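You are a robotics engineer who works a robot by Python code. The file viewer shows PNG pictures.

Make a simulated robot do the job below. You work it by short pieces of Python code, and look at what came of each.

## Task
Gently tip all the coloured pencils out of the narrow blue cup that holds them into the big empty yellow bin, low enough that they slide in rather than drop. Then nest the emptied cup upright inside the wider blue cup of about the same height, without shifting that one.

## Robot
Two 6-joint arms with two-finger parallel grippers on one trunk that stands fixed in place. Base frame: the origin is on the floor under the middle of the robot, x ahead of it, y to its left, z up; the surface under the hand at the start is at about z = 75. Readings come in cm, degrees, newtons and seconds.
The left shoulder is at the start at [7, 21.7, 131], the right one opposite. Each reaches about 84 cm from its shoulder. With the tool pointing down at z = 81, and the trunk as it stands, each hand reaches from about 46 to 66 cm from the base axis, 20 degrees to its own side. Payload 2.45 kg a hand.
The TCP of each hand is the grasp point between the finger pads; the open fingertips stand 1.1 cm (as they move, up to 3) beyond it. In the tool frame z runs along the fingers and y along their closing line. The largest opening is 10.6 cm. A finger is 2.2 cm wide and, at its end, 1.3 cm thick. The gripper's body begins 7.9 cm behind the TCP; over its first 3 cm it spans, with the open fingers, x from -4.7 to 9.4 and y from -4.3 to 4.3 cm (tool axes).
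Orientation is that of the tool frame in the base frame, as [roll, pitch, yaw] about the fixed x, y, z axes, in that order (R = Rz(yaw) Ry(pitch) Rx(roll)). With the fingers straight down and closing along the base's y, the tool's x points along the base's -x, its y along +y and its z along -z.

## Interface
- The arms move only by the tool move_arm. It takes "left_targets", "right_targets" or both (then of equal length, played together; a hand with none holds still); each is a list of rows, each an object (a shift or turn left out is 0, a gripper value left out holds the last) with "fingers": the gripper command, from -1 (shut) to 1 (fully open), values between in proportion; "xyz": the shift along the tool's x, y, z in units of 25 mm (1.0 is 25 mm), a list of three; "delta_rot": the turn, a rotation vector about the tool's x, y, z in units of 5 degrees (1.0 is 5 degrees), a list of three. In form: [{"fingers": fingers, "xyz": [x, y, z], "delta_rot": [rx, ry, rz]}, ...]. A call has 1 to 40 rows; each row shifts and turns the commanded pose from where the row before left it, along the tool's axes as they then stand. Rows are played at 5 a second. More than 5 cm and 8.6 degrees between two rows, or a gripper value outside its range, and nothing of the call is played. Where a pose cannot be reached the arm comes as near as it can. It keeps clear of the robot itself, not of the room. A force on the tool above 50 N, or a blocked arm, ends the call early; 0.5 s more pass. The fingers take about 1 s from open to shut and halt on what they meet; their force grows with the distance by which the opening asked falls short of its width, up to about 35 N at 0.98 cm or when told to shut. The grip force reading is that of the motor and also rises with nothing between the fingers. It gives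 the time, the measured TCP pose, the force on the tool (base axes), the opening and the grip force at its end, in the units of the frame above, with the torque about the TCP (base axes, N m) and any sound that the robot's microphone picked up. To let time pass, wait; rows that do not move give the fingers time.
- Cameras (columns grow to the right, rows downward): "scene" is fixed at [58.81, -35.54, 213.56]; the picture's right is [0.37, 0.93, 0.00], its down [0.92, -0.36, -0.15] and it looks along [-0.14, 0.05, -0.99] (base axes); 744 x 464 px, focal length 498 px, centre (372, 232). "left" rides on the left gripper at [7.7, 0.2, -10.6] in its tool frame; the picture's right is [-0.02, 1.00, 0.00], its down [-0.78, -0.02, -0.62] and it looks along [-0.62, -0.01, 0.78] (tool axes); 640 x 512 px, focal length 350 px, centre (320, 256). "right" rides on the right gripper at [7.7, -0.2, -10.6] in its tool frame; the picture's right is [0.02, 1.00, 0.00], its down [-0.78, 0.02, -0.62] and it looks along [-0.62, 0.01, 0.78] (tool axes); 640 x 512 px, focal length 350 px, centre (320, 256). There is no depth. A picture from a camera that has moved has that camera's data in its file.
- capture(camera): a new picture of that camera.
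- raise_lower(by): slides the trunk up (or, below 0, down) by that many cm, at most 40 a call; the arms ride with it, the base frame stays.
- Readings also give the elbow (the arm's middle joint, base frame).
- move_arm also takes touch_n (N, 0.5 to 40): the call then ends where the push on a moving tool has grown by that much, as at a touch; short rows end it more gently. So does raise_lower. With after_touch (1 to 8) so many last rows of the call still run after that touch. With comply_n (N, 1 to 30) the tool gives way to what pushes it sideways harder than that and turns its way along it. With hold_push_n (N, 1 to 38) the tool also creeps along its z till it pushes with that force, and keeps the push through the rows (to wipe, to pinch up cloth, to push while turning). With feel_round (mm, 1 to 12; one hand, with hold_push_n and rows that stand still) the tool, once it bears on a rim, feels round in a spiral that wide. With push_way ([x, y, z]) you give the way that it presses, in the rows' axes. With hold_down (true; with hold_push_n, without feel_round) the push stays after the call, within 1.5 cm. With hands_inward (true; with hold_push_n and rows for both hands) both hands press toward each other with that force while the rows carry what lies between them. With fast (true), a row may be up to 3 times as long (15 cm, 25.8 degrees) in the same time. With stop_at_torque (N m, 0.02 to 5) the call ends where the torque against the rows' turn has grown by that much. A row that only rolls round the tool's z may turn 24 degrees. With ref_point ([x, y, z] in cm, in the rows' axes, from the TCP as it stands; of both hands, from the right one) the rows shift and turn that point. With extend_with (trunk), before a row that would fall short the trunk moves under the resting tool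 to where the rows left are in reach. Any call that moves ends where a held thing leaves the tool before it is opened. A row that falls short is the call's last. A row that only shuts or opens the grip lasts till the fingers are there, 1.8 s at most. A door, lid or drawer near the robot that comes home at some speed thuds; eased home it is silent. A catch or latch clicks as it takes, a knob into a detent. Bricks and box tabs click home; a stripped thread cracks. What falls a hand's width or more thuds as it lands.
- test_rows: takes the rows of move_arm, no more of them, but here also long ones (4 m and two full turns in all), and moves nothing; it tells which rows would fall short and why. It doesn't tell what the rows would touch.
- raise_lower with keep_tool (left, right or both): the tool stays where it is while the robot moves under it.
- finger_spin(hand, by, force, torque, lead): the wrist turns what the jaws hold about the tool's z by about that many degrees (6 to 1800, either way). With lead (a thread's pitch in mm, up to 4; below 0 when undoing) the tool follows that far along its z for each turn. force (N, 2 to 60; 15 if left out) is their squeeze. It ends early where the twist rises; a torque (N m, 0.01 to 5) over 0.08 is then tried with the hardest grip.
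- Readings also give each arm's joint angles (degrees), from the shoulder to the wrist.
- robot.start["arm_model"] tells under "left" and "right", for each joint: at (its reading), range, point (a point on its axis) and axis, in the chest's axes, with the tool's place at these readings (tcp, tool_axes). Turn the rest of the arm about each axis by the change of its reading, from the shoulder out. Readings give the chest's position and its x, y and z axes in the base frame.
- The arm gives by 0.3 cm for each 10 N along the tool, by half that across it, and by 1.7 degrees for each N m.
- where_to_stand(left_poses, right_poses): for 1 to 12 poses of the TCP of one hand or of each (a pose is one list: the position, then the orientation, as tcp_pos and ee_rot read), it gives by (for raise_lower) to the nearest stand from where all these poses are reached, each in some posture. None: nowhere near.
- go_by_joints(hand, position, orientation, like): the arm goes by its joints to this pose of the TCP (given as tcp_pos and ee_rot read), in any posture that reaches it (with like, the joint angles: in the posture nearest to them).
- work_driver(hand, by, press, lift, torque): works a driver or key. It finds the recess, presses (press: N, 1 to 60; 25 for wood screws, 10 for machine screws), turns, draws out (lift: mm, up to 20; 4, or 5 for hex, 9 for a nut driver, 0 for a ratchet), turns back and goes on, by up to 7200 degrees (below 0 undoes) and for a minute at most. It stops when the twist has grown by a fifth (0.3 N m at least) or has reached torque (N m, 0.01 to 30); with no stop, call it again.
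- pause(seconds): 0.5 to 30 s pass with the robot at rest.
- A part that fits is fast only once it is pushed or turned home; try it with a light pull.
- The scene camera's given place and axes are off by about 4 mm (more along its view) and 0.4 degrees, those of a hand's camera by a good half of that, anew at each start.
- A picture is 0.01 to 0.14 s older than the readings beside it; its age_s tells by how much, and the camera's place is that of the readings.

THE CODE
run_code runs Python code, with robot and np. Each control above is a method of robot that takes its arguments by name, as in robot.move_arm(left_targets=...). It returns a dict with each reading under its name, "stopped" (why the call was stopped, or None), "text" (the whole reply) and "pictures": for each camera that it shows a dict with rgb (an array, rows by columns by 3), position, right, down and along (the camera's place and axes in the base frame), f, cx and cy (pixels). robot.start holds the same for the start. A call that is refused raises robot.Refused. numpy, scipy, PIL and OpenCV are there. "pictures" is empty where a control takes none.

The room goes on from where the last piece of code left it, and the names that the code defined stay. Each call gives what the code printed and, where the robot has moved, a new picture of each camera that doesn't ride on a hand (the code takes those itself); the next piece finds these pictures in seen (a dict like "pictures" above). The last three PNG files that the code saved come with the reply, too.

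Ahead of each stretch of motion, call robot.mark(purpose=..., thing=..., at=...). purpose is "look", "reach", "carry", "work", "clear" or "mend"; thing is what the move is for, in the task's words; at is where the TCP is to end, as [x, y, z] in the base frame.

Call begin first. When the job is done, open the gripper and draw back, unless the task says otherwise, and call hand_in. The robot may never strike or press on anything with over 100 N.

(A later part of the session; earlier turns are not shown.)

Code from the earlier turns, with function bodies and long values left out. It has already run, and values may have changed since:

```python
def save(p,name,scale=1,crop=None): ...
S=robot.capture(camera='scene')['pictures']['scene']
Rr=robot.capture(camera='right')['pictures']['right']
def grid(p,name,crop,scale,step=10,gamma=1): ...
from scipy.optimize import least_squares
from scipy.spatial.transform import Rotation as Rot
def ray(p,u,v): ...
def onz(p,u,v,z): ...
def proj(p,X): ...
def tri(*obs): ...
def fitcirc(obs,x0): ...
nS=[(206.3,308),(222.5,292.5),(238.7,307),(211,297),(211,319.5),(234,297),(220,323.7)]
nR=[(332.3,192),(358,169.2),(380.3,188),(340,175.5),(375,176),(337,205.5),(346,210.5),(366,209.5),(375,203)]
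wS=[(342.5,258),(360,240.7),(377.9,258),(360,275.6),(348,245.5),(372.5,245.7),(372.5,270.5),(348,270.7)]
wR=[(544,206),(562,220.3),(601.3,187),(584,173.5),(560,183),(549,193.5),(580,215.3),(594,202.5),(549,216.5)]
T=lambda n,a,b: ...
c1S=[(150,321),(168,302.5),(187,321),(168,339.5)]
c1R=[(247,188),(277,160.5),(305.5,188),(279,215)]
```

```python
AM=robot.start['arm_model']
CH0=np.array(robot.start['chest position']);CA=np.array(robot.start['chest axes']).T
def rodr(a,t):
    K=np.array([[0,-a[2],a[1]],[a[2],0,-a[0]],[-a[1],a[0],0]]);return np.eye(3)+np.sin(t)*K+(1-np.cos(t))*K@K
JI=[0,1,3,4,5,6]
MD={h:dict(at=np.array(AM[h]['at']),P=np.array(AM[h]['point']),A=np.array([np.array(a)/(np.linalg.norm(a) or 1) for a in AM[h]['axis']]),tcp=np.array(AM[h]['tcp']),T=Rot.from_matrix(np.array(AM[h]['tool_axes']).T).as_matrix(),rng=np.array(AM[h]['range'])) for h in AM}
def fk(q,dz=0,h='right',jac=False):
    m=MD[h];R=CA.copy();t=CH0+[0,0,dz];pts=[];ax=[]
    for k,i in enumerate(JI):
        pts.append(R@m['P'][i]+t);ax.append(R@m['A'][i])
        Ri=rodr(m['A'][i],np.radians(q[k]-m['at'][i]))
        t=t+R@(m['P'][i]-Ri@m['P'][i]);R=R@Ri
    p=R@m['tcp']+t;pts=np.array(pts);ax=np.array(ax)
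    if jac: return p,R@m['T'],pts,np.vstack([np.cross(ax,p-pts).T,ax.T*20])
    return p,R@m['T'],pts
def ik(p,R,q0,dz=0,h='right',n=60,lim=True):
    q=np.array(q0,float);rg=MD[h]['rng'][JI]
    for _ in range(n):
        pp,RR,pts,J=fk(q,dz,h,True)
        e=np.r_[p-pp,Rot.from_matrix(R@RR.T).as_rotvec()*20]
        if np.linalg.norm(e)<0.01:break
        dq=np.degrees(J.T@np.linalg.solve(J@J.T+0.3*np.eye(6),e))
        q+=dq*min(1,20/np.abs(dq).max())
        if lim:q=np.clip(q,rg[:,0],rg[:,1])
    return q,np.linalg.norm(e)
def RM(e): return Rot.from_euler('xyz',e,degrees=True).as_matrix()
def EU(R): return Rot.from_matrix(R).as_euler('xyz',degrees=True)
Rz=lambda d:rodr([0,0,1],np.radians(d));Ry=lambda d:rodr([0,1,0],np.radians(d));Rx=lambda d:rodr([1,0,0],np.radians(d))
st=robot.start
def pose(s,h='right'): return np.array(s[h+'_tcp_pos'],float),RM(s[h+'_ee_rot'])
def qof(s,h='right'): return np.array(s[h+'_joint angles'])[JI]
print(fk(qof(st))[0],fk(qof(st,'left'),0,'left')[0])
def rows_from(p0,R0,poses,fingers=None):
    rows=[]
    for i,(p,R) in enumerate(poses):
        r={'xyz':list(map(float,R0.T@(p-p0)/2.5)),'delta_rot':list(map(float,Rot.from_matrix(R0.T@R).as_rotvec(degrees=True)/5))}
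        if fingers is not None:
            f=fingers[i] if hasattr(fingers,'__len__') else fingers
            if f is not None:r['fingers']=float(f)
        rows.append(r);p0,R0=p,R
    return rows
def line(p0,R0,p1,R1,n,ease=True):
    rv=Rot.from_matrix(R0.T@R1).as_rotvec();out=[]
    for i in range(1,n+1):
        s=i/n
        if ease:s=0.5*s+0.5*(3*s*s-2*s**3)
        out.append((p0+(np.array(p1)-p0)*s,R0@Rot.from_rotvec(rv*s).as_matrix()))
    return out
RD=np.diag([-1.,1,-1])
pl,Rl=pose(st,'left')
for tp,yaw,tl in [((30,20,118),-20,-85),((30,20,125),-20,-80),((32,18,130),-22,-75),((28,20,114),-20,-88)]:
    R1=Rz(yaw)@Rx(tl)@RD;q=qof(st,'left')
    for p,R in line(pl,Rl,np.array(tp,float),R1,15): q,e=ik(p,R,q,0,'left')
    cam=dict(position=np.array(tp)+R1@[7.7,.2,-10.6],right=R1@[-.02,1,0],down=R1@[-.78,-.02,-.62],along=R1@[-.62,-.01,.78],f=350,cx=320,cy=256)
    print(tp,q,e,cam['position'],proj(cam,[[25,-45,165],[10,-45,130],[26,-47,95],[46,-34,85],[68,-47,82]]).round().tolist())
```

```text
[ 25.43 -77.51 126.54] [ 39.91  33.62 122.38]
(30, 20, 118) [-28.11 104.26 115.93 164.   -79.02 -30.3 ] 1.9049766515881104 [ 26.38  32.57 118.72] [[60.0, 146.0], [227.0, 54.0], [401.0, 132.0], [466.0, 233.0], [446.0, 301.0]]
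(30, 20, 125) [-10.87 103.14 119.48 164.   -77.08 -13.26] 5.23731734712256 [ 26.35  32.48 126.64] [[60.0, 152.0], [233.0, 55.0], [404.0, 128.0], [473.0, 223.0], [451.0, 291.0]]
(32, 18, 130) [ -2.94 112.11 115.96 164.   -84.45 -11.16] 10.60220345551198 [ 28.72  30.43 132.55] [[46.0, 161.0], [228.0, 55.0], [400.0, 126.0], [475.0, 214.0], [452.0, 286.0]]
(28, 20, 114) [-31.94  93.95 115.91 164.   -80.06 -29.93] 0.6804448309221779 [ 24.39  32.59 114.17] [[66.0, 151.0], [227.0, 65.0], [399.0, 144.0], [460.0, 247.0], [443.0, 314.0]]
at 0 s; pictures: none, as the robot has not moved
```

```python
CH0=np.array(robot.start['chest position'])+[0.26,-0.05,0.38]
for tp,yaw,tl in [((32,26,112),-15,-85),((34,28,112),-20,-85),((34,30,114),-20,-82),((36,30,110),-22,-85),((36,33,114),-22,-82)]:
    R1=Rz(yaw)@Rx(tl)@RD;q=qof(st,'left');mx=0
    for p,R in line(pl,Rl,np.array(tp,float),R1,15): q,e=ik(p,R,q,0,'left');mx=max(mx,q[3])
    cam=dict(position=np.array(tp)+R1@[7.7,.2,-10.6],right=R1@[-.02,1,0],down=R1@[-.78,-.02,-.62],along=R1@[-.62,-.01,.78],f=350,cx=320,cy=256)
    print(tp,q,round(mx),round(e,2),cam['position'],proj(cam,[[25,-45,165],[10,-45,130],[26,-47,95],[46,-34,85],[68,-47,82]]).round().tolist())
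```

```text
(32, 26, 112) [-26.05  84.53 102.81 163.59 -88.87 -24.15] 164 0.0 [ 27.3   38.21 112.72] [[34.0, 105.0], [194.0, 13.0], [369.0, 95.0], [426.0, 194.0], [414.0, 261.0]]
(34, 28, 112) [  -3.82   60.37   93.32  144.33 -106.83   -3.81] 153 0.0 [ 30.38  40.57 112.72] [[49.0, 127.0], [202.0, 43.0], [366.0, 117.0], [424.0, 208.0], [414.0, 277.0]]
(34, 30, 114) [-41.13 112.37  91.09 164.   -98.3  -44.22] 164 9.71 [ 30.36  42.52 115.28] [[40.0, 132.0], [194.0, 46.0], [356.0, 116.0], [414.0, 203.0], [406.0, 271.0]]
(36, 30, 110) [   6.45   50.45   82.22  135.15 -115.     -1.  ] 135 1.55 [ 32.82  42.69 110.72] [[48.0, 131.0], [197.0, 50.0], [356.0, 121.0], [412.0, 208.0], [406.0, 279.0]]
(36, 33, 114) [   8.01   58.3    82.34  140.65 -115.      0.12] 141 1.94 [ 32.8   45.64 115.28] [[50.0, 136.0], [198.0, 54.0], [353.0, 121.0], [410.0, 203.0], [404.0, 272.0]]
at 0 s; pictures: none, as the robot has not moved
```

```python
from scipy.optimize import minimize
def camof(p,R): return dict(position=p+R@[7.7,.2,-10.6],right=R@[-.02,1,0],down=R@[-.78,-.02,-.62],along=R@[-.62,-.01,.78],f=350,cx=320,cy=256)
ql=qof(st,'left')
PT=np.array([[22,-45,168],[5,-45,140],[8,-45,110],[26,-47,90],[40,-47,130],[46,-34,82]])
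def cost(q):
    p,R,pts=fk(q,0,'left');c=camof(p,R)
    if ((PT-c['position'])@c['along']).min()<5:return 1e6
    uv=proj(c,PT);u,v=uv.T
    pen=np.maximum(0,abs(u-320)-295)**2+np.maximum(0,25-v)**2+np.maximum(0,v-410)**2+np.minimum(np.maximum(0,abs(u-320)-115),np.maximum(0,v-185))**2
    return pen.sum()+((q-ql)**2*[1,1,1,.4,.4,.2]).sum()/20+max(0,q[3]-156)**2+max(0,112-q[1])**2+max(0,q[1]-143)**2+max(0,q[2]-135)**2+max(0,-108-q[4])**2+max(0,12-p[1])**2*5
rs=np.random.RandomState(0);res=[]
for k in range(25):
    q0=ql+rs.randn(6)*[30,15,10,20,30,60]
    if cost(q0)>=1e6: continue
    r=minimize(cost,q0,method='BFGS',options=dict(maxiter=60));res.append((r.fun,r.x))
res.sort(key=lambda a:a[0])
for f,q in res[:6]:
    p,R,pts=fk(q,0,'left');print(round(f),q,p,EU(R),camof(p,R)['position'],proj(camof(p,R),PT).round().tolist())
```

```text
408 [ -10.58  103.64   80.97  167.31 -108.77  -34.19] [ 37.16  38.94 125.44] [-113.79   14.81  157.9 ] [ 32.97  51.19 127.43] [[24.0, 186.0], [98.0, 60.0], [230.0, 25.0], [331.0, 73.0], [218.0, 186.0], [403.0, 130.0]]
1628 [ 76.65  93.56 109.75 183.53 -83.76 109.58] [ 12.61  22.01 160.22] [-105.77  -33.51 -174.36] [  6.69  31.73 166.71] [[170.0, 24.0], [350.0, 24.0], [439.0, 113.0], [436.0, 196.0], [299.0, 182.0], [427.0, 278.0]]
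at 0 s; pictures: none, as the robot has not moved
```

```python
for tp,yaw,tl in [((34,24,114),-20,-85),((35,22,114),-20,-87),((34,24,110),-20,-88)]:
    R1=Rz(yaw)@Rx(tl)@RD
    q,e=ik(np.array(tp,float),R1,[-4,60,93,144,-107,-4],0,'left')
    print(tp,q,e,EU(R1),proj(camof(np.array(tp),R1),PT).round().tolist())
    print([fk(ql+(q-ql)*s,0,'left')[0].round() for s in np.linspace(0,1,5)])
```

```text
(34, 24, 114) [  -3.73   59.74  101.17  144.85 -100.48    1.04] 2.329029568764284e-05 [-95.   0. 160.] [[27.0, 111.0], [151.0, 9.0], [308.0, 22.0], [401.0, 114.0], [229.0, 187.0], [454.0, 210.0]]
[array([ 40.,  34., 123.]), array([ 39.,  32., 120.]), array([ 37.,  29., 117.]), array([ 36.,  27., 115.]), array([ 34.,  24., 114.])]
(35, 22, 114) [   0.22   51.73  100.89  140.62 -101.67    6.46] 0.00013168900072316772 [-93.   0. 160.] [[36.0, 102.0], [161.0, -1.0], [321.0, 12.0], [415.0, 109.0], [237.0, 182.0], [469.0, 209.0]]
[array([ 40.,  34., 123.]), array([ 39.,  32., 120.]), array([ 38.,  29., 117.]), array([ 36.,  26., 115.]), array([ 35.,  22., 114.])]
(34, 24, 110) [  -3.17   50.62   95.53  138.53 -105.73   -0.21] 0.005222184137559982 [-92.   0. 160.] [[33.0, 107.0], [153.0, 9.0], [307.0, 22.0], [400.0, 115.0], [227.0, 186.0], [450.0, 214.0]]
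[array([ 40.,  34., 123.]), array([ 39.,  33., 120.]), array([ 38.,  31., 116.]), array([ 36.,  28., 113.]), array([ 34.,  24., 110.])]
at 0 s; pictures: none, as the robot has not moved
```

```python
tp=np.array([31.,27,113]);R1=Rz(-25)@Rx(-87)@RD
q,e=ik(tp,R1,[-4,60,93,144,-107,-4],0,'left');print(q,e)
q7=lambda q:[float(q[0]),float(q[1]),0.]+[float(x) for x in q[2:]]
assert e<0.1
robot.mark(purpose='look',thing='vase of dried flowers in the way of the narrow blue cup',at=tp.tolist())
r=robot.go_by_joints(hand='left',position=tp.tolist(),orientation=EU(R1).tolist(),like=q7(q));print(r['text'])
L1=robot.capture(camera='left')['pictures']['left']
im=grid(L1,'a.png',(0,0,640,512),2,40,gamma=0.7);im.rotate(-90,expand=True).save('a.png')
```

```text
[  -8.93   64.5    98.62  148.82 -106.82   -6.31] 0.002178894470454014
t: 3.4
left_tcp_pos: [31.03, 27.05, 112.96]
left_ee_rot: [-92.9, -0.1, 154.9]
left_wrist_force: [0.0, 0.1, 0.9]
left_moment: [0.03, -0.03, -0.01]
left_finger_gap: 10.57
left_finger_force: 0.1
left_joint angles: [-8.9, 64.2, 0.0, 98.7, 148.7, -106.9, -6.2]
left_elbow: [7.82, 48.68, 117.72]
right_tcp_pos: [25.68, -77.55, 126.93]
right_ee_rot: [179.9, -0.1, 180.0]
right_wrist_force: [0.0, 0.6, -0.2]
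right_moment: [-0.01, 0.01, 0.0]
right_finger_gap: 10.58
right_finger_force: 0.0
right_joint angles: [-2.1, 107.7, 0.0, 32.6, 101.6, -103.7, -55.7]
right_elbow: [10.31, -50.1, 139.78]
trunk travel left (down, up): [-78.3, 15.7]
chest position: [0.13, -0.23, 131.53]
chest axes: [[1.0, 0.0, -0.0016], [0.0, 1.0, 0.0008], [0.0016, -0.0008, 1.0]]
at 3 s; pictures: scene, a.png
```

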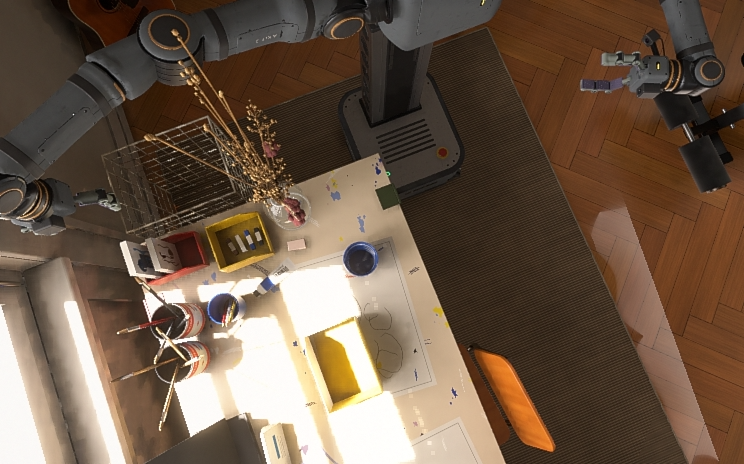

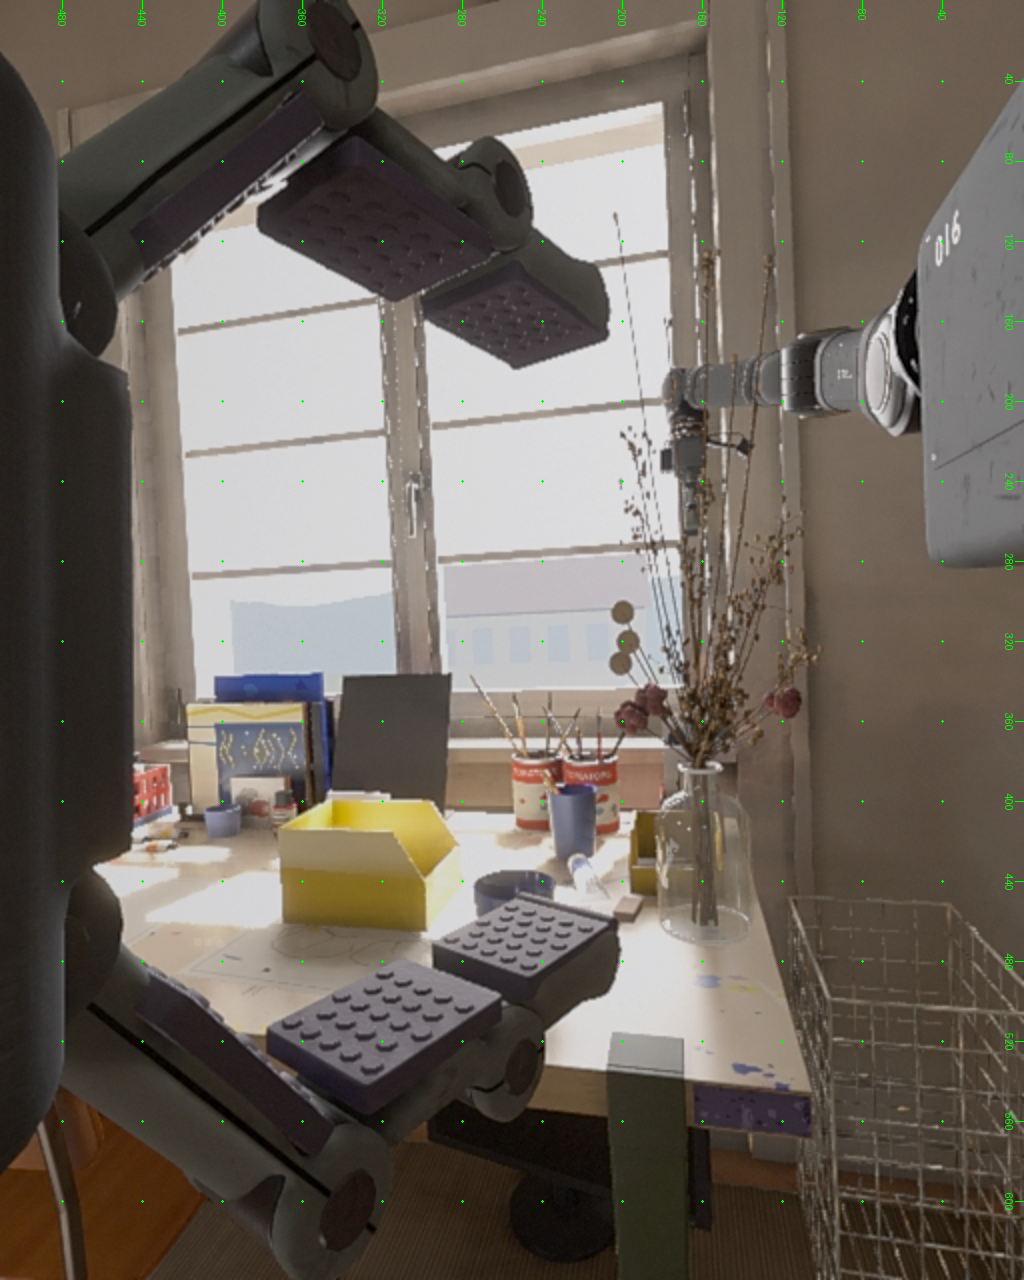

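```python
def gridr(p,name,crop,scale,step=10,gamma=1):
    grid(p,name,crop,scale,step,gamma).rotate(-90,expand=True).save(name)
gridr(L1,'a.png',(95,85,400,225),4.5,10,0.7)
gridr(L1,'b.png',(330,185,475,285),9,10,0.8)
gridr(L1,'c.png',(385,265,475,385),9,10,1.2)
```

```text
at 3 s; pictures: a.png, b.png, c.png
```

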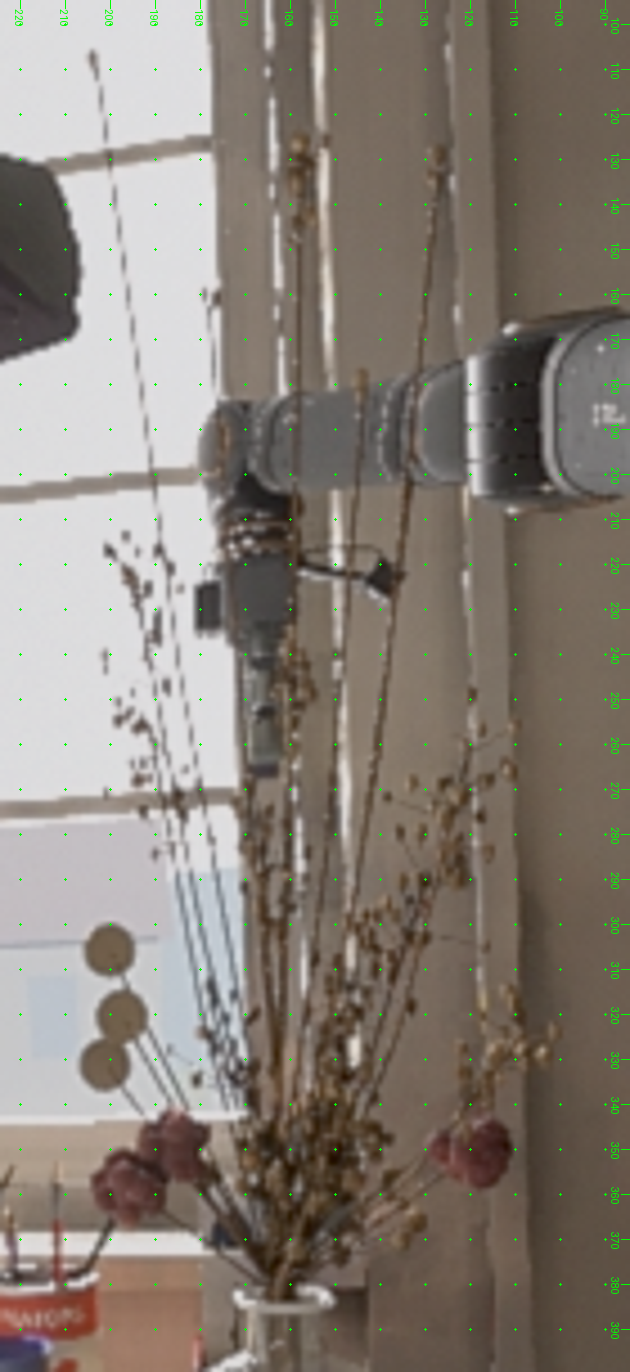

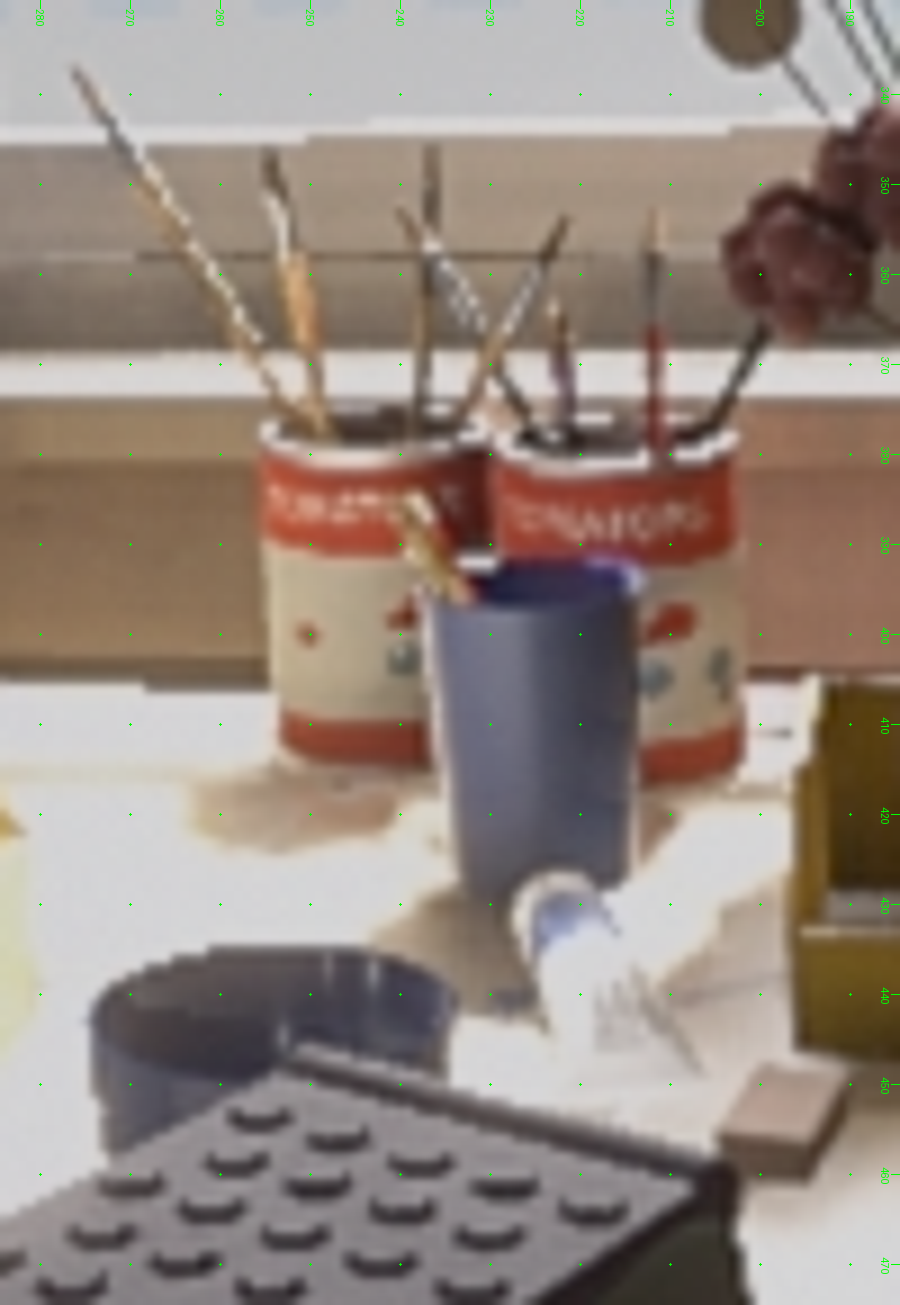

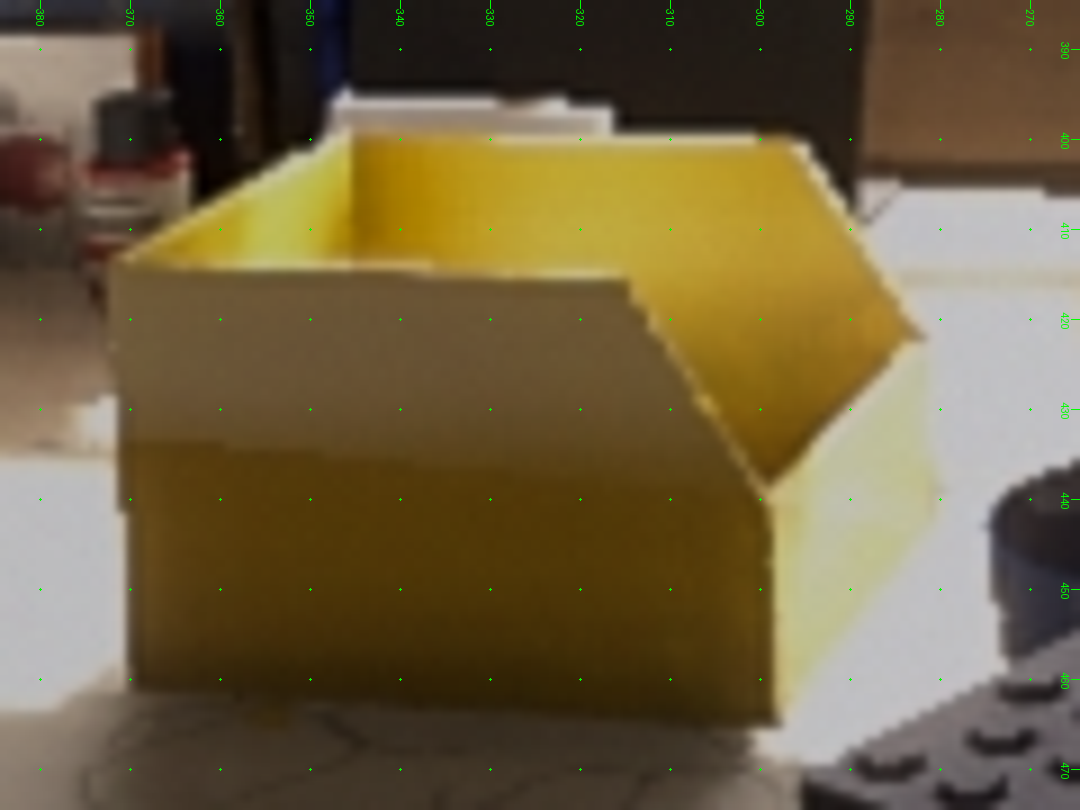

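```python
T2=lambda n,a,b: print(n,*tri((S,*a),(L1,*b)))
T2('tipA',(174,31),(128,127));T2('tipB',(147,137),(107,204));T2('tipC',(180,62),(126,158));T2('tipC2',(189,70),(126,158));T2('tipD',(220,92),(178,144));T2('tipE',(205,126),(160,178))
T2('sprayA',(249,100),(256,110));T2('sprayA2',(252,105),(266,111));T2('sprayB',(274,121),(325,101));T2('pinkB',(271,148),(351,117))
T2('pink1',(297,217),(358,196));T2('pink2',(292,205),(349,186));T2('disc',(288,221),(306,200));T2('disc2',(294,212),(331,201));T2('front',(255,197),(217,200))
T2('neck',(278,197),(383,161))
T2('basket',(235,191),(499,96));T2('basket2',(126,232),(448,117))
print('bin far -y',tri((S,328.7,412.5),(Rr,417.5,333),(L1,399,345.5)))
print('bin far +y',tri((S,382.3,392),(Rr,479,335.3),(L1,413.5,372.3)))
print('bin near -y',tri((S,307.5,336),(Rr,429.5,247.5),(L1,422,282)))
print('bin near +y',tri((S,355,316),(L1,439,299)))
def ony(p,u,v,y):
    o,d=ray(p,u,v); return o+d*(y-o[1])/d[1]
print('knee',ony(L1,415.5,314.5,-40.6),ony(L1,400,295,-54.7),'bottoms',ony(L1,465,298,-40.5),ony(L1,461,370,-40.8))
print('narrow rim',ony(L1,394.3,238,-71),ony(L1,394.3,213,-71),'near',ony(L1,397.5,226,-67.1),'far',ony(L1,391.3,224,-75),'mid',ony(L1,412,236,-71),ony(L1,412,213.5,-71),'bot',ony(L1,427,233.5,-71),ony(L1,427,214.7,-71))
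print('wide rim',ony(L1,443,274.3,-34),ony(L1,441,233.3,-34),'far',ony(L1,434.7,251,-38.3))
print('pencil tip',ony(L1,384,240,-70.5),ony(L1,396,233.5,-70.5))
print('brushA',tri((S,187,314),(Rr,324,219),(L1,362.5,223)))
print('eraser',tri((S,287.7,250.3),(Rr,471,119.5),(L1,447.5,199)))
print('right hand',proj(L1,[[25.68,-72,125.8],[25.68,-83,125.8],[18,-77.7,137.55],[25.68,-77.55,148.6]]))
for n,uv in dict(cam=(227,138),camback=(216,140),box1=(224,181),box2=(235.5,181),wrist=(195,180),wtop=(184,172)).items(): print(n,ony(L1,*uv,-77)-[25.68,-77.55,126.93])
```

```text
tipA [ 16.47 -46.41 153.63] [0.5, 0.3]
tipB [ 33.93 -50.85 163.9 ] [0.8, 0.4]
tipC [ 22.77 -46.74 155.71] [4.3, 2.4]
tipC2 [ 23.23 -46.05 155.07] [0.0, 0.0]
tipD [ 20.64 -45.1  142.45] [0.2, 0.1]
tipE [ 27.95 -47.74 148.69] [0.8, 0.5]
sprayA [ 14.28 -43.01 123.87] [0.6, 0.5]
sprayA2 [ 14.48 -43.   121.73] [1.0, 0.9]
sprayB [ 13.36 -40.77 108.72] [0.5, 0.5]
pinkB [ 16.47 -43.9  102.74] [0.2, 0.2]
pink1 [ 33.87 -43.99 101.49] [1.1, 1.0]
pink2 [ 31.4  -43.93 103.61] [1.3, 1.2]
disc [ 35.5  -45.17 113.61] [4.5, 3.9]
disc2 [ 34.42 -43.68 108.05] [2.7, 2.5]
front [ 34.67 -46.66 135.09] [5.7, 3.9]
neck [ 26.01 -47.1   94.86] [0.9, 0.9]
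basket [  9.42 -62.57  59.37] [1.0, 1.2]
basket2 [  9.44 -98.57  59.39] [1.4, 1.2]
bin far -y (array([ 78.77, -54.65,  88.03]), [1.6, 2.1, 2.1])
bin far +y (array([ 79.2 , -40.83,  87.88]), [2.0, 1.9, 2.1])
bin near -y (array([ 59.71, -54.39,  81.77]), [2.3, 2.8, 1.0])
bin near +y (array([ 59.53, -40.42,  82.36]), [0.8, 0.8])
knee [ 63.58 -40.6   88.02] [ 63.47 -54.7   88.23] bottoms [ 59.86 -40.5   75.82] [ 79.84 -40.8   75.63]
narrow rim [ 49.87 -71.    86.01] [ 41.76 -71.    86.08] near [ 45.38 -67.1   86.01] far [ 45.86 -75.    86.08] mid [ 49.48 -71.    80.24] [ 42.18 -71.    80.38] bot [ 48.88 -71.    75.35] [ 42.78 -71.    75.53]
wide rim [ 51.46 -34.    84.13] [ 42.18 -34.    84.94] far [ 47.07 -38.3   84.61]
pencil tip [ 50.27 -70.5   89.48] [ 48.32 -70.5   85.6 ]
brushA (array([ 44.83, -76.44,  95.45]), [1.7, 1.1, 1.4])
eraser (array([ 36.16, -51.63,  76.8 ]), [1.1, 1.0, 1.0])
right hand [[265.93 166.12]
 [269.64 166.81]
 [229.1  143.11]
 [196.87 169.39]]
cam [-9.17  0.55 10.98]
camback [-8.7   0.55 14.47]
box1 [ 3.99  0.55 13.27]
box2 [4.14 0.55 9.58]
wrist [ 3.3   0.55 22.49]
wtop [ 0.66  0.55 25.67]
at 3 s; pictures: none, as the robot has not moved
```

```python
S1=seen['scene']
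grid(S1,'a.png',(570,10,744,120),7,10,0.6)
grid(S,'b.png',(625,0,744,110),8,10,0.6)
pl1,Rl1=pose(r,'left')
# finger geometry from the hand camera, in tool axes
ct=dict(position=np.array([7.7,.2,-10.6]),right=np.array([-.02,1,0]),down=np.array([-.78,-.02,-.62]),along=np.array([-.62,-.01,.78]),f=350,cx=320,cy=256)
for n,uv in dict(tip_back=(692,305),tip_front=(748,372),root_back=(670,372),root_front=(708,443),m1=(755,392),m2=(835,487),m3=(785,565),m4=(720,465)).items():
    print(n,ony(ct,uv[0]/1.5,uv[1]/1.5,5.29))
```

```text
tip_back [1.15 5.29 0.6 ]
tip_front [ 1.48  5.29 -2.53]
root_back [-1.1   5.29  0.87]
root_front [-0.94  5.29 -2.03]
m1 [ 1.33  5.29 -2.96]
m2 [ 1.65  5.29 -5.54]
m3 [-0.43  5.29 -5.49]
m4 [-0.89  5.29 -2.76]
at 3 s; pictures: a.png, b.png
```

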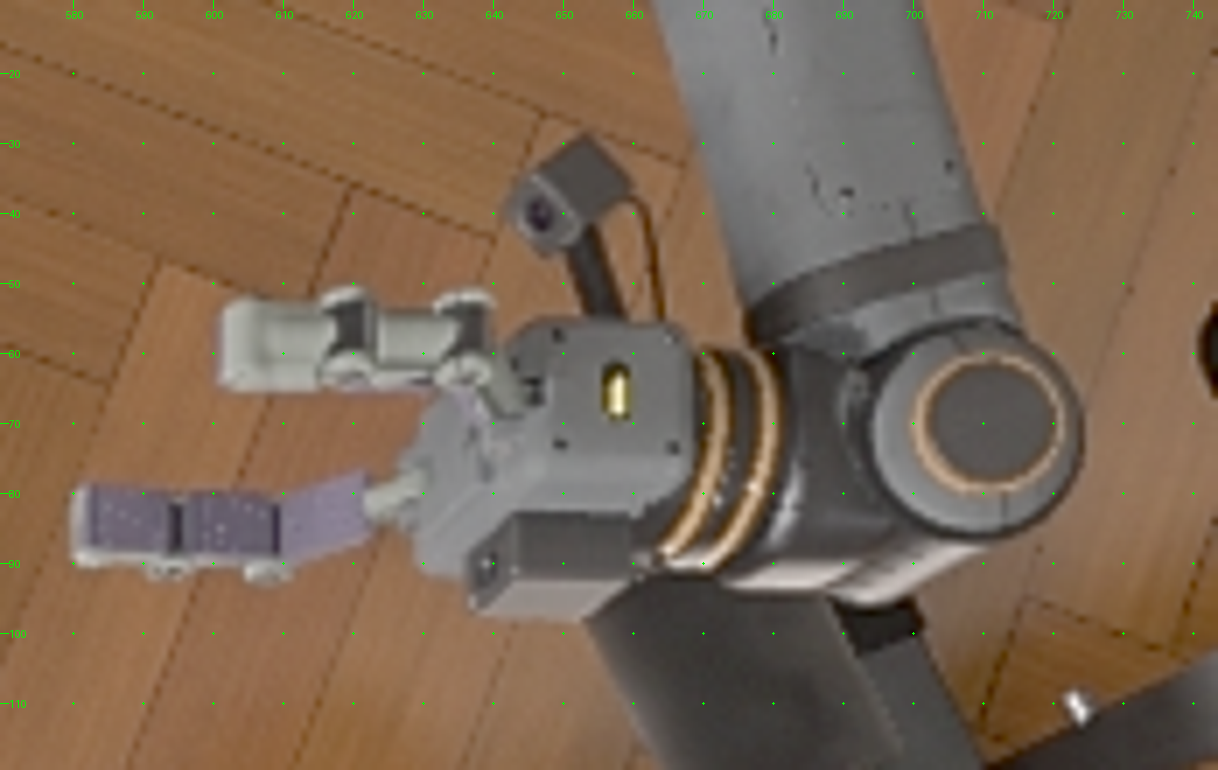

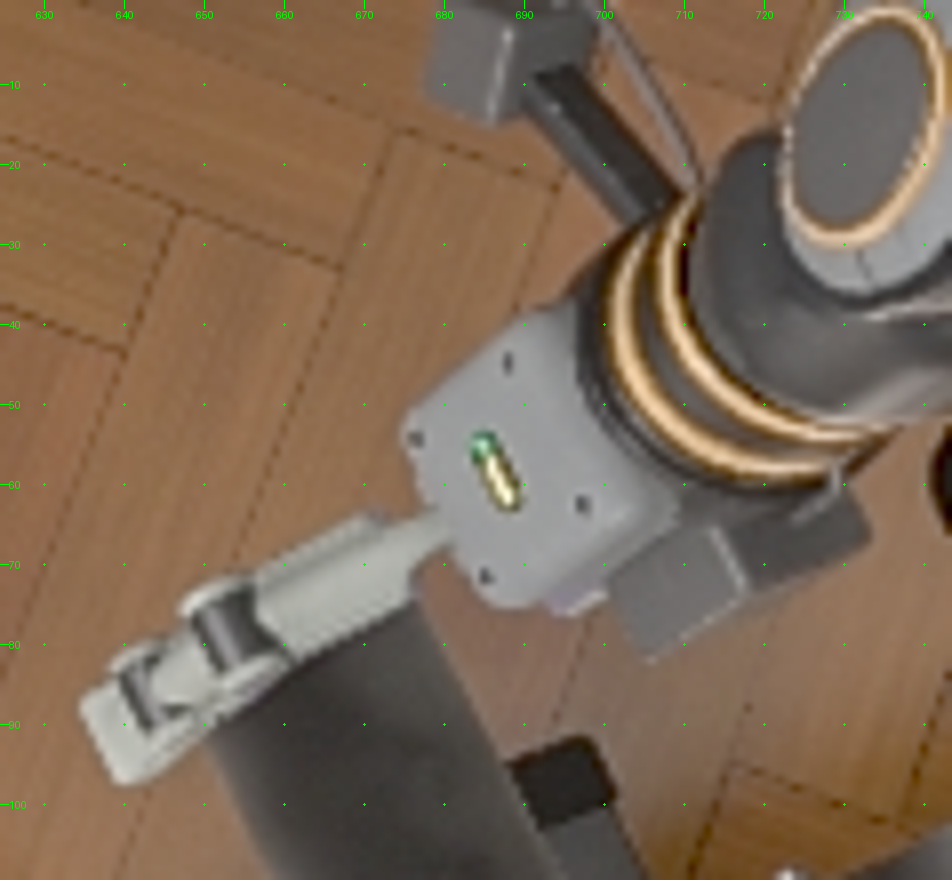

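```python
from scipy.spatial import ConvexHull
import itertools,time
TZ=75.3
def boxpts(lo,hi,st=1.2):
    g=[np.linspace(a,b,max(2,int(np.ceil((b-a)/st))+1)) for a,b in zip(lo,hi)]
    P=np.array(list(itertools.product(*g)))
    return P[((abs(P-lo)<1e-6)|(abs(P-hi)<1e-6)).any(1)]
def handpts(g):
    e=1.0 if g<9 else 0.
    f=np.vstack([boxpts([-1.1,g/2,-1.8+e],[1.1,g/2+1.3,1.1+e],.8),boxpts([-1.4,g/2,-6.5+e],[1.4,g/2+1.8,-1.8+e],.9),boxpts([-1.1,3,-8],[1.1,g/2+.7,-6.5+e])])
    return np.vstack([f,f*[1,-1,1],boxpts([-2.8,-4.3,-14.3],[2.8,4.3,-7.9]),boxpts([-4.7,-2.2,-13.6],[-2.8,2.2,-9]),boxpts([6.8,-2.2,-13.5],[10.4,2.2,-9.6]),boxpts([2.8,-.8,-14.3],[7,.8,-11])])
HP={8:handpts(8),10.6:handpts(10.6)}
def cuppts():
    P=[]
    for d,rr in [(0,4.0),(1.3,3.95),(2.7,3.88),(4,3.8),(5.5,3.68),(7,3.5),(8.2,3.38),(9.5,3.22),(10.7,3.05)]:
        for t in np.linspace(0,2*np.pi,20,endpoint=False):P.append([rr*np.cos(t),rr*np.sin(t),-d])
    return np.array(P)
CP=cuppts()
def sbox(P,lo,hi):
    d=np.maximum(np.array(lo)-P,P-np.array(hi));return np.linalg.norm(np.maximum(d,0),axis=1)+np.minimum(d.max(1),0)
def scyl(P,c,r,z1):
    a=np.hypot(P[:,0]-c[0],P[:,1]-c[1])-r;b=P[:,2]-z1
    return np.hypot(np.maximum(a,0),np.maximum(b,0))+np.minimum(np.maximum(a,b),0)
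def sseg(P,a,b,r):
    a=np.array(a,float);b=np.array(b,float);t=np.clip((P-a)@(b-a)/((b-a)@(b-a)),0,1);return np.linalg.norm(P-a-t[:,None]*(b-a),axis=1)-r
FL=np.array([[16,-46.4,154],[34.3,-51,164.5],[23,-45.5,156],[13.8,-43,124.5],[14,-41.5,121],[12.8,-40.3,108.7],[14.3,-43.9,102],[16.5,-41.5,101],[16,-46,101],[36,-44,101],[34,-41.7,101],[36.5,-44,113.6],[36,-42.5,108],[35,-47.5,135],[33,-43,135],[26,-40.5,104],[26,-54,104],[22,-53,112],[31,-54,112],[24,-52.5,125],[26,-47,94]])
FH=ConvexHull(FL).equations
BIN=dict(x0=59.5,x1=79.4,y0=-54.8,y1=-40.5,zf=82.1,zt=88.0,xk=63.5)
def sbin(P):
    B=BIN;w=.4
    n=np.array([-(B['zt']-B['zf']),0,B['xk']-B['x0']]);n/=np.linalg.norm(n);cut=(P-[B['x0'],0,B['zf']])@n
    return np.min([sbox(P,[B['x0'],B['y0'],70],[B['x0']+w,B['y1'],B['zf']]),sbox(P,[B['x1']-w,B['y0'],70],[B['x1'],B['y1'],B['zt']]),
      np.maximum(cut,sbox(P,[B['x0'],B['y0'],70],[B['x1'],B['y0']+w,B['zt']])),np.maximum(cut,sbox(P,[B['x0'],B['y1']-w,70],[B['x1'],B['y1'],B['zt']]))],0)
NC=np.array([45.4,-71.05,86.0]);WC=np.array([46.3,-33.95,84.6])
OBS=dict(table=lambda P:sbox(P,[18.5,-95,0],[160,-17.8,75.8]),bin=sbin,wide=lambda P:scyl(P,WC,4.6,84.7),
 flowers=lambda P:(P@FH[:,:3].T+FH[:,3]).max(1),vase=lambda P:np.minimum(scyl(P,[25.9,-47],5.7,91.5),scyl(P,[25.9,-47],3,95.5)),
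 sybin=lambda P:sbox(P,[23,-69.5,70],[35.6,-55.3,83.3]),red=lambda P:sbox(P,[21.8,-89,70],[32,-73.3,83]),
 book=lambda P:np.minimum(sbox(P,[22.6,-83,70],[31.3,-80.6,90.9]),sbox(P,[22.6,-87,70],[31.3,-84.5,96])),
 cans=lambda P:np.minimum(scyl(P,[43.7,-83.7],4.7,89),scyl(P,[53.7,-87],4.7,89)),
 brush=lambda P:np.min([sseg(P,[44.7,-76.4,95.6],[43.7,-81,87],.5),sseg(P,[32.8,-83,101.2],[41,-83.5,86],.5),sseg(P,[55,-74.1,101],[54,-84,86],.5)],0),
 wall=lambda P:P[:,1]+100,basket=lambda P:sbox(P,[-19,-99,0],[10,-62,60]))
def armsph(pts,p,R):
    sh,el,fa,wr=pts[1],pts[2],pts[3],pts[4]
    u=el-sh;f=wr-el;n=np.cross(u,f);n/=np.linalg.norm(n);o=np.cross(n,u);o/=np.linalg.norm(o)
    C=[sh+(el-3*o-sh)*s for s in np.linspace(0,.9,12)];r_=[4.9]*12
    C+=[el+n*2,el-n*2,el];r_+=[5.2]*3
    C+=[el+f*s for s in np.linspace(.1,1,14)];r_+=[4.2]*14
    C+=[wr+R[:,2]*s for s in (0,2.5,5)];r_+=[4.8,4.2,4.0]
    return np.array(C),np.array(r_)
def clear(q,dz,g=8,G=None,names=None,obs=None):
    p,R,pts=fk(q,dz);C,rr=armsph(pts,p,R);H=HP[g]@R.T+p
    P=[C,H];Rr_=[rr,np.zeros(len(H))]
    if G is not None: P.append((CP@G[1].T+G[0])@R.T+p);Rr_.append(np.zeros(len(CP)))
    P=np.vstack(P);Rr_=np.concatenate(Rr_);ob=obs or OBS
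    return {k:float((ob[k](P)-Rr_).min()) for k in (names or ob)}
def toolR(az,pitch,roll=0): return Rz(az)@Ry(pitch)@np.array([[0,0,1],[0,-1,0],[1,0,0.]]).T@Rz(roll)
def grasp(phi,s,h=0.8,back=0.5):
    R=toolR(0,phi,0 if s>0 else 180);p=np.array([-back,0,-h])
    return (R.T@(-p),R.T)   # cup rim centre and cup axes in the tool frame
rs=np.random.RandomState(1);RG=MD['right']['rng'][JI]
def allik(p,R,dz,n=24):
    out=[]
    for k in range(n):
        q,e=ik(p,R,RG[:,0]+rs.rand(6)*(RG[:,1]-RG[:,0]),dz)
        if e<0.05 and not any(abs(q-o).max()<3 for o in out):out.append(q)
    return out
for phi in (20,30,40):
  for dz in (-8,-12,-16):
    R=toolR(0,phi);G=grasp(phi,1);p=NC-R@G[0]
    for q in allik(p,R,dz):
        c=clear(q,dz,10.6);print(phi,dz,q.round(),{k:round(v,1) for k,v in c.items() if v<4})
```

```text
20 -8 [ -6.  59.  38. 163. -46.  71.] {'flowers': 1.1, 'sybin': 0.6, 'red': 1.8, 'cans': 0.9, 'brush': 2.0}
20 -8 [  -6.   60.   38.  -17.   46. -109.] {'flowers': 1.1, 'sybin': 0.6, 'red': 1.8, 'cans': 0.9, 'brush': 2.0}
20 -12 [ -21.   69.   50.    1.   40. -112.] {'flowers': 3.5, 'sybin': 0.6, 'red': 1.8, 'cans': 0.9, 'brush': 2.0}
30 -8 [-11.  65.  46. -27.  39. -95.] {'flowers': 2.6, 'sybin': 2.3, 'red': 3.7, 'cans': 0.9, 'brush': 1.8}
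30 -8 [-11.  65.  46. 153. -39.  85.] {'flowers': 2.6, 'sybin': 2.3, 'red': 3.7, 'cans': 0.9, 'brush': 1.8}
30 -12 [ -28.   77.   55.   -3.   34. -101.] {'flowers': 3.2, 'sybin': 2.3, 'red': 3.7, 'cans': 0.9, 'brush': 1.7}
40 -8 [-11.  68.  49. -45.  39. -76.] {'flowers': 2.6, 'cans': 0.9, 'brush': 1.5}
40 -8 [-12.  68.  49. 135. -39. 104.] {'flowers': 2.6, 'cans': 0.9, 'brush': 1.5}
40 -12 [-30.  82.  57. -18.  33. -83.] {'flowers': 2.5, 'cans': 0.9, 'brush': 1.5}
40 -12 [ -57.   98.   57. -148.  -34.   71.] {'flowers': -0.8, 'cans': 0.9, 'brush': 1.5}
40 -12 [ -57.   98.   57.   32.   34. -109.] {'flowers': -0.8, 'cans': 0.9, 'brush': 1.5}
40 -12 [-30.  82.  57. 162. -33.  97.] {'flowers': 2.5, 'cans': 0.9, 'brush': 1.5}
at 3 s; pictures: none, as the robot has not moved
```

```python
def cupstate(p,R,G):
    c=p+R@G[0];a=R@G[1][:,2];d=np.array([0,0,-1.])+a*a[2];d/=max(1e-6,np.linalg.norm(d))
    return c,a,c+3.85*d
def pourpose(lip,az,tilt,psi,G):
    Rc=Rz(az)@Ry(tilt);c=np.array(lip)-3.85*Rc[:,0]
    R=Rc@Rz(psi)@G[1].T;return c-R@G[0],R
def handclear(p,R,G,names=('bin','wide','table','flowers')):
    P=np.vstack([HP[8],CP@G[1].T+G[0],[[0,0,-21.7],[0,0,-19.2],[0,0,-16.7]]])@R.T+p;rr=np.zeros(len(P));rr[-3:]=[4.8,4.2,4]
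    return min(float((OBS[k](P)-rr).min()) for k in names)
t0=time.time();SH=np.array([7,-21.8,122]);out=[]
for phi in (25,35,45):
  G=grasp(phi,1)
  for az in (-30,0,30,150,165,180,195,210):
    for psi in range(-90,91,15):
      best=None
      for x in ((63,66) if az<90 else (69,72)):
        for y in (-49.2,-47.7,-46.2):
          for z in np.arange(80,90,1.):
            if best and z>=best[0]:break
            p,R=pourpose([x,y,z],az,122,psi,G);w=p-21.7*R[:,2]
            if np.linalg.norm(w-SH)>64:break
            if handclear(p,R,G)>1.0: best=(z,x,y,w,p,R);break
      if best:
        z,x,y,w,p,R=best;qs=allik(p,R,-9,6)
        if qs:
            c=max((clear(q,-9,8,G) for q in qs),key=lambda c:c['flowers'])
            if c['flowers']>0: print(phi,az,psi,'lip',x,y,z,'w',w.round(),'fl',round(c['flowers'],1),[q.round() for q in qs if q[1]<90])
print(time.time()-t0)
```

```text
25 150 0 lip 69 -47.7 86.0 w [ 52. -38. 102.] fl 0.8 [array([ 22.,  24.,  79.,  -5., -50.,  33.])]
25 150 15 lip 69 -49.2 86.0 w [ 55. -35. 101.] fl 3.6 [array([ 27.,  18.,  72., -26., -56.,  35.])]
25 150 30 lip 69 -49.2 87.0 w [ 58. -31. 101.] fl 6.2 [array([ 34.,  11.,  62., -46., -62.,  38.])]
25 150 45 lip 69 -49.2 88.0 w [ 62. -29.  99.] fl 8.2 [array([ 44.,   7.,  44., -66., -68.,  46.])]
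25 165 30 lip 69 -49.2 87.0 w [ 54. -35. 101.] fl 3.7 [array([ 25.,  18.,  74., -30., -53.,  25.])]
25 165 45 lip 69 -49.2 88.0 w [ 57. -31.  99.] fl 6.5 [array([ 30.,  12.,  65., -54., -57.,  31.])]
25 180 30 lip 69 -49.2 86.0 w [ 51. -39. 100.] fl 0.1 [array([ 19.,  26.,  78., -10., -42.,  11.])]
25 180 45 lip 69 -49.2 88.0 w [ 52. -35.  99.] fl 3.5 [array([ 21.,  19.,  76., -37., -46.,  19.]), array([  21.,   19.,   76.,  143.,   46., -161.])]
25 180 60 lip 69 -49.2 89.0 w [ 55. -32.  96.] fl 6.4 [array([ 26.,  13.,  67., -64., -49.,  30.])]
25 195 60 lip 69 -49.2 88.0 w [ 50. -36.  95.] fl 3.2 [array([  17.,   20.,   74.,  130.,   34., -157.])]
25 210 75 lip 69 -49.2 88.0 w [ 49. -38.  91.] fl 2.5 [array([ 16.,  22.,  68., -83., -24.,  50.]), array([  16.,   22.,   68.,   97.,   24., -130.])]
35 150 0 lip 69 -47.7 86.0 w [ 50. -37.  99.] fl 1.7 [array([ 17.,  23.,  79., -17., -40.,  43.])]
35 150 15 lip 69 -49.2 86.0 w [ 53. -34.  98.] fl 4.2 [array([ 23.,  17.,  73., -36., -47.,  44.]), array([  23.,   17.,   73.,  144.,   47., -136.])]
35 150 30 lip 69 -49.2 88.0 w [ 56. -31.  99.] fl 6.6 [array([  29.,   12.,   66.,  126.,   55., -136.]), array([ 29.,  12.,  66., -54., -55.,  44.])]
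35 150 45 lip 69 -49.2 89.0 w [ 59. -29.  97.] fl 7.9 [array([ 37.,   8.,  52., -72., -62.,  48.])]
35 165 15 lip 69 -49.2 86.0 w [ 50. -39.  98.] fl 0.2 [array([ 16.,  26.,  78., -14., -35.,  29.])]
35 165 30 lip 69 -49.2 88.0 w [ 52. -35.  99.] fl 3.4 [array([  20.,   19.,   77.,  143.,   43., -148.])]
35 165 45 lip 69 -49.2 89.0 w [ 54. -32.  97.] fl 6.2 [array([  25.,   13.,   69.,  121.,   49., -144.]), array([ 25.,  13.,  69., -59., -49.,  36.])]
35 180 45 lip 69 -49.2 88.0 w [ 50. -36.  96.] fl 2.8 [array([ 17.,  21.,  76., -45., -34.,  29.])]
35 180 60 lip 69 -49.2 89.0 w [ 52. -33.  94.] fl 5.5 [array([  21.,   15.,   68.,  108.,   40., -140.]), array([ 21.,  15.,  68., -72., -40.,  40.])]
35 195 60 lip 69 -49.2 87.0 w [ 49. -38.  92.] fl 2.3 [array([ 15.,  22.,  70., -71., -23.,  46.]), array([  15.,   22.,   70.,  109.,   23., -134.])]
35 210 75 lip 69 -49.2 89.0 w [ 48. -41.  90.] fl 0.9 [array([  14.,   25.,   66., -115.,  -20.,   83.]), array([ 14.,  25.,  66.,  65.,  20., -97.])]
45 150 -15 lip 69 -47.7 85.0 w [ 47. -40.  94.] fl 0.4 [array([ 12.,  26.,  75., -24., -16.,  64.])]
45 150 0 lip 69 -47.7 86.0 w [ 49. -36.  95.] fl 2.8 [array([ 15.,  21.,  77., -37., -29.,  60.])]
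45 150 15 lip 69 -49.2 88.0 w [ 52. -34.  97.] fl 4.2 [array([ 19.,  18.,  75., -48., -40.,  54.])]
45 150 30 lip 69 -49.2 88.0 w [ 54. -32.  95.] fl 6.7 [array([ 25.,  12.,  66., -66., -47.,  55.])]
45 165 15 lip 69 -49.2 87.0 w [ 48. -39.  96.] fl 0.4 [array([ 14.,  26.,  77., -30., -24.,  44.])]
45 165 30 lip 69 -49.2 88.0 w [ 50. -36.  95.] fl 3.2 [array([ 17.,  20.,  75., -51., -33.,  46.]), array([  17.,   20.,   75.,  129.,   33., -134.])]
45 180 45 lip 69 -49.2 88.0 w [ 49. -38.  93.] fl 2.1 [array([ 14.,  23.,  73., -64., -24.,  50.])]
45 180 60 lip 69 -49.2 89.0 w [ 50. -35.  91.] fl 4.4 [array([ 18.,  18.,  67., -88., -32.,  57.]), array([  18.,   18.,   67.,   92.,   32., -123.])]
45 195 60 lip 69 -49.2 88.0 w [ 48. -41.  90.] fl 1.0 [array([  14.,   25.,   67., -106.,  -18.,   83.])]
45 210 75 lip 69 -49.2 87.0 w [ 47. -44.  86.] fl 0.4 [array([  18.,   25.,   51., -158.,  -29.,  126.]), array([ 18.,  25.,  51.,  22.,  29., -54.])]
7.536937952041626
at 3 s; pictures: none, as the robot has not moved
```

```python
def wristinfo(w,dz):
    d=w-np.array([7.18,-21.84,131.5+dz]);return np.linalg.norm(d)
def runlen(lip,az):
    d=np.array([np.cos(np.radians(az)),np.sin(np.radians(az))])+1e-9
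    return min((([60,-54.3][i] if d[i]<0 else [79,-41][i])-lip[i])/d[i] for i in (0,1))
def opt_pour(phi,s,h,x0,dz,tilt=122,cl=0.8):
    G=grasp(phi,s,h)
    def f(x):
        lip=x[:3];p,R=pourpose(lip,x[3]*10,tilt,x[4]*10,G);w=p-21.7*R[:,2]
        sh=np.array([7.18,-21.84,131.5+dz]);arm=sh+(w-sh)*np.linspace(.3,1,10)[:,None];arm[:,2]=np.minimum(arm[:,2],max(w[2],0)+np.linspace(10,0,10))
        pen=max(0,cl-handclear(p,R,G))+max(0,wristinfo(w,dz)-59.5)+max(0,9-runlen(lip,x[3]*10))+max(0,61-lip[0])+max(0,abs(lip[1]+47.7)-3.5)+max(0,6-min(OBS['flowers'](arm).min(),OBS['vase'](arm).min(),OBS['wide'](arm).min()+.5))+max(0,abs((x[3]*10+90)%180-90)-35)*.2
        return x[2]+10*pen
    best=None
    for k in range(3):
        xx=np.array(x0,float) if best is None else best.x
        r=minimize(f,xx,method='Nelder-Mead',options=dict(maxfev=350,initial_simplex=np.vstack([xx,xx+np.diag(rs.choice([-1.5,1.5],5))])))
        if best is None or r.fun<best.fun:best=r
    x=best.x;p,R=pourpose(x[:3],x[3]*10,tilt,x[4]*10,G)
    print(phi,s,h,dz,'f',round(best.fun,1),x*[1,1,1,10,10],'w',(p-21.7*R[:,2]).round())
t0=time.time()
for phi,h in ((20,.8),(30,.8),(30,3),(35,5)):
    opt_pour(phi,1,h,[62,-49,85,1.5,-8],-30)
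for phi,s in ((25,1),(35,1),(45,1),(55,1),(50,-1),(60,-1)):
    opt_pour(phi,s,.8,[69,-48,86,15.5,0],-9)
print(time.time()-t0)
```

```text
20 1 0.8 -30 f 84.4 [ 61.   -46.81  84.39  35.   -43.81] w [ 66. -26.  97.]
30 1 0.8 -30 f 85.1 [ 61.   -48.73  85.06  35.   -67.1 ] w [ 63. -26.  89.]
30 1 3 -30 f 82.1 [ 61.51 -46.37  82.09  35.   -50.41] w [ 65. -25.  92.]
35 1 5 -30 f 88.2 [ 62.02 -49.03  81.04  35.   -69.08] w [ 62. -28.  86.]
25 1 0.8 -9 f 84.1 [ 72.46 -48.25  84.06 168.46   0.43] w [ 53. -44. 100.]
35 1 0.8 -9 f 83.9 [ 71.54 -48.41  83.91 155.81 -10.83] w [ 51. -43.  96.]
45 1 0.8 -9 f 81.2 [ 69.55 -47.86  81.04 166.95 -18.25] w [ 47. -48.  89.]
55 1 0.8 -9 f 83.1 [ 68.07 -48.43  83.14 151.93 -32.8 ] w [ 45. -44.  87.]
50 -1 0.8 -9 f 82.7 [ 69.26 -48.22  82.66 157.2  -29.91] w [ 46. -46.  88.]
60 -1 0.8 -9 f 84.5 [ 69.57 -47.96  84.47 165.85 -20.01] w [ 46. -46.  87.]
6.277219295501709
at 3 s; pictures: none, as the robot has not moved
```

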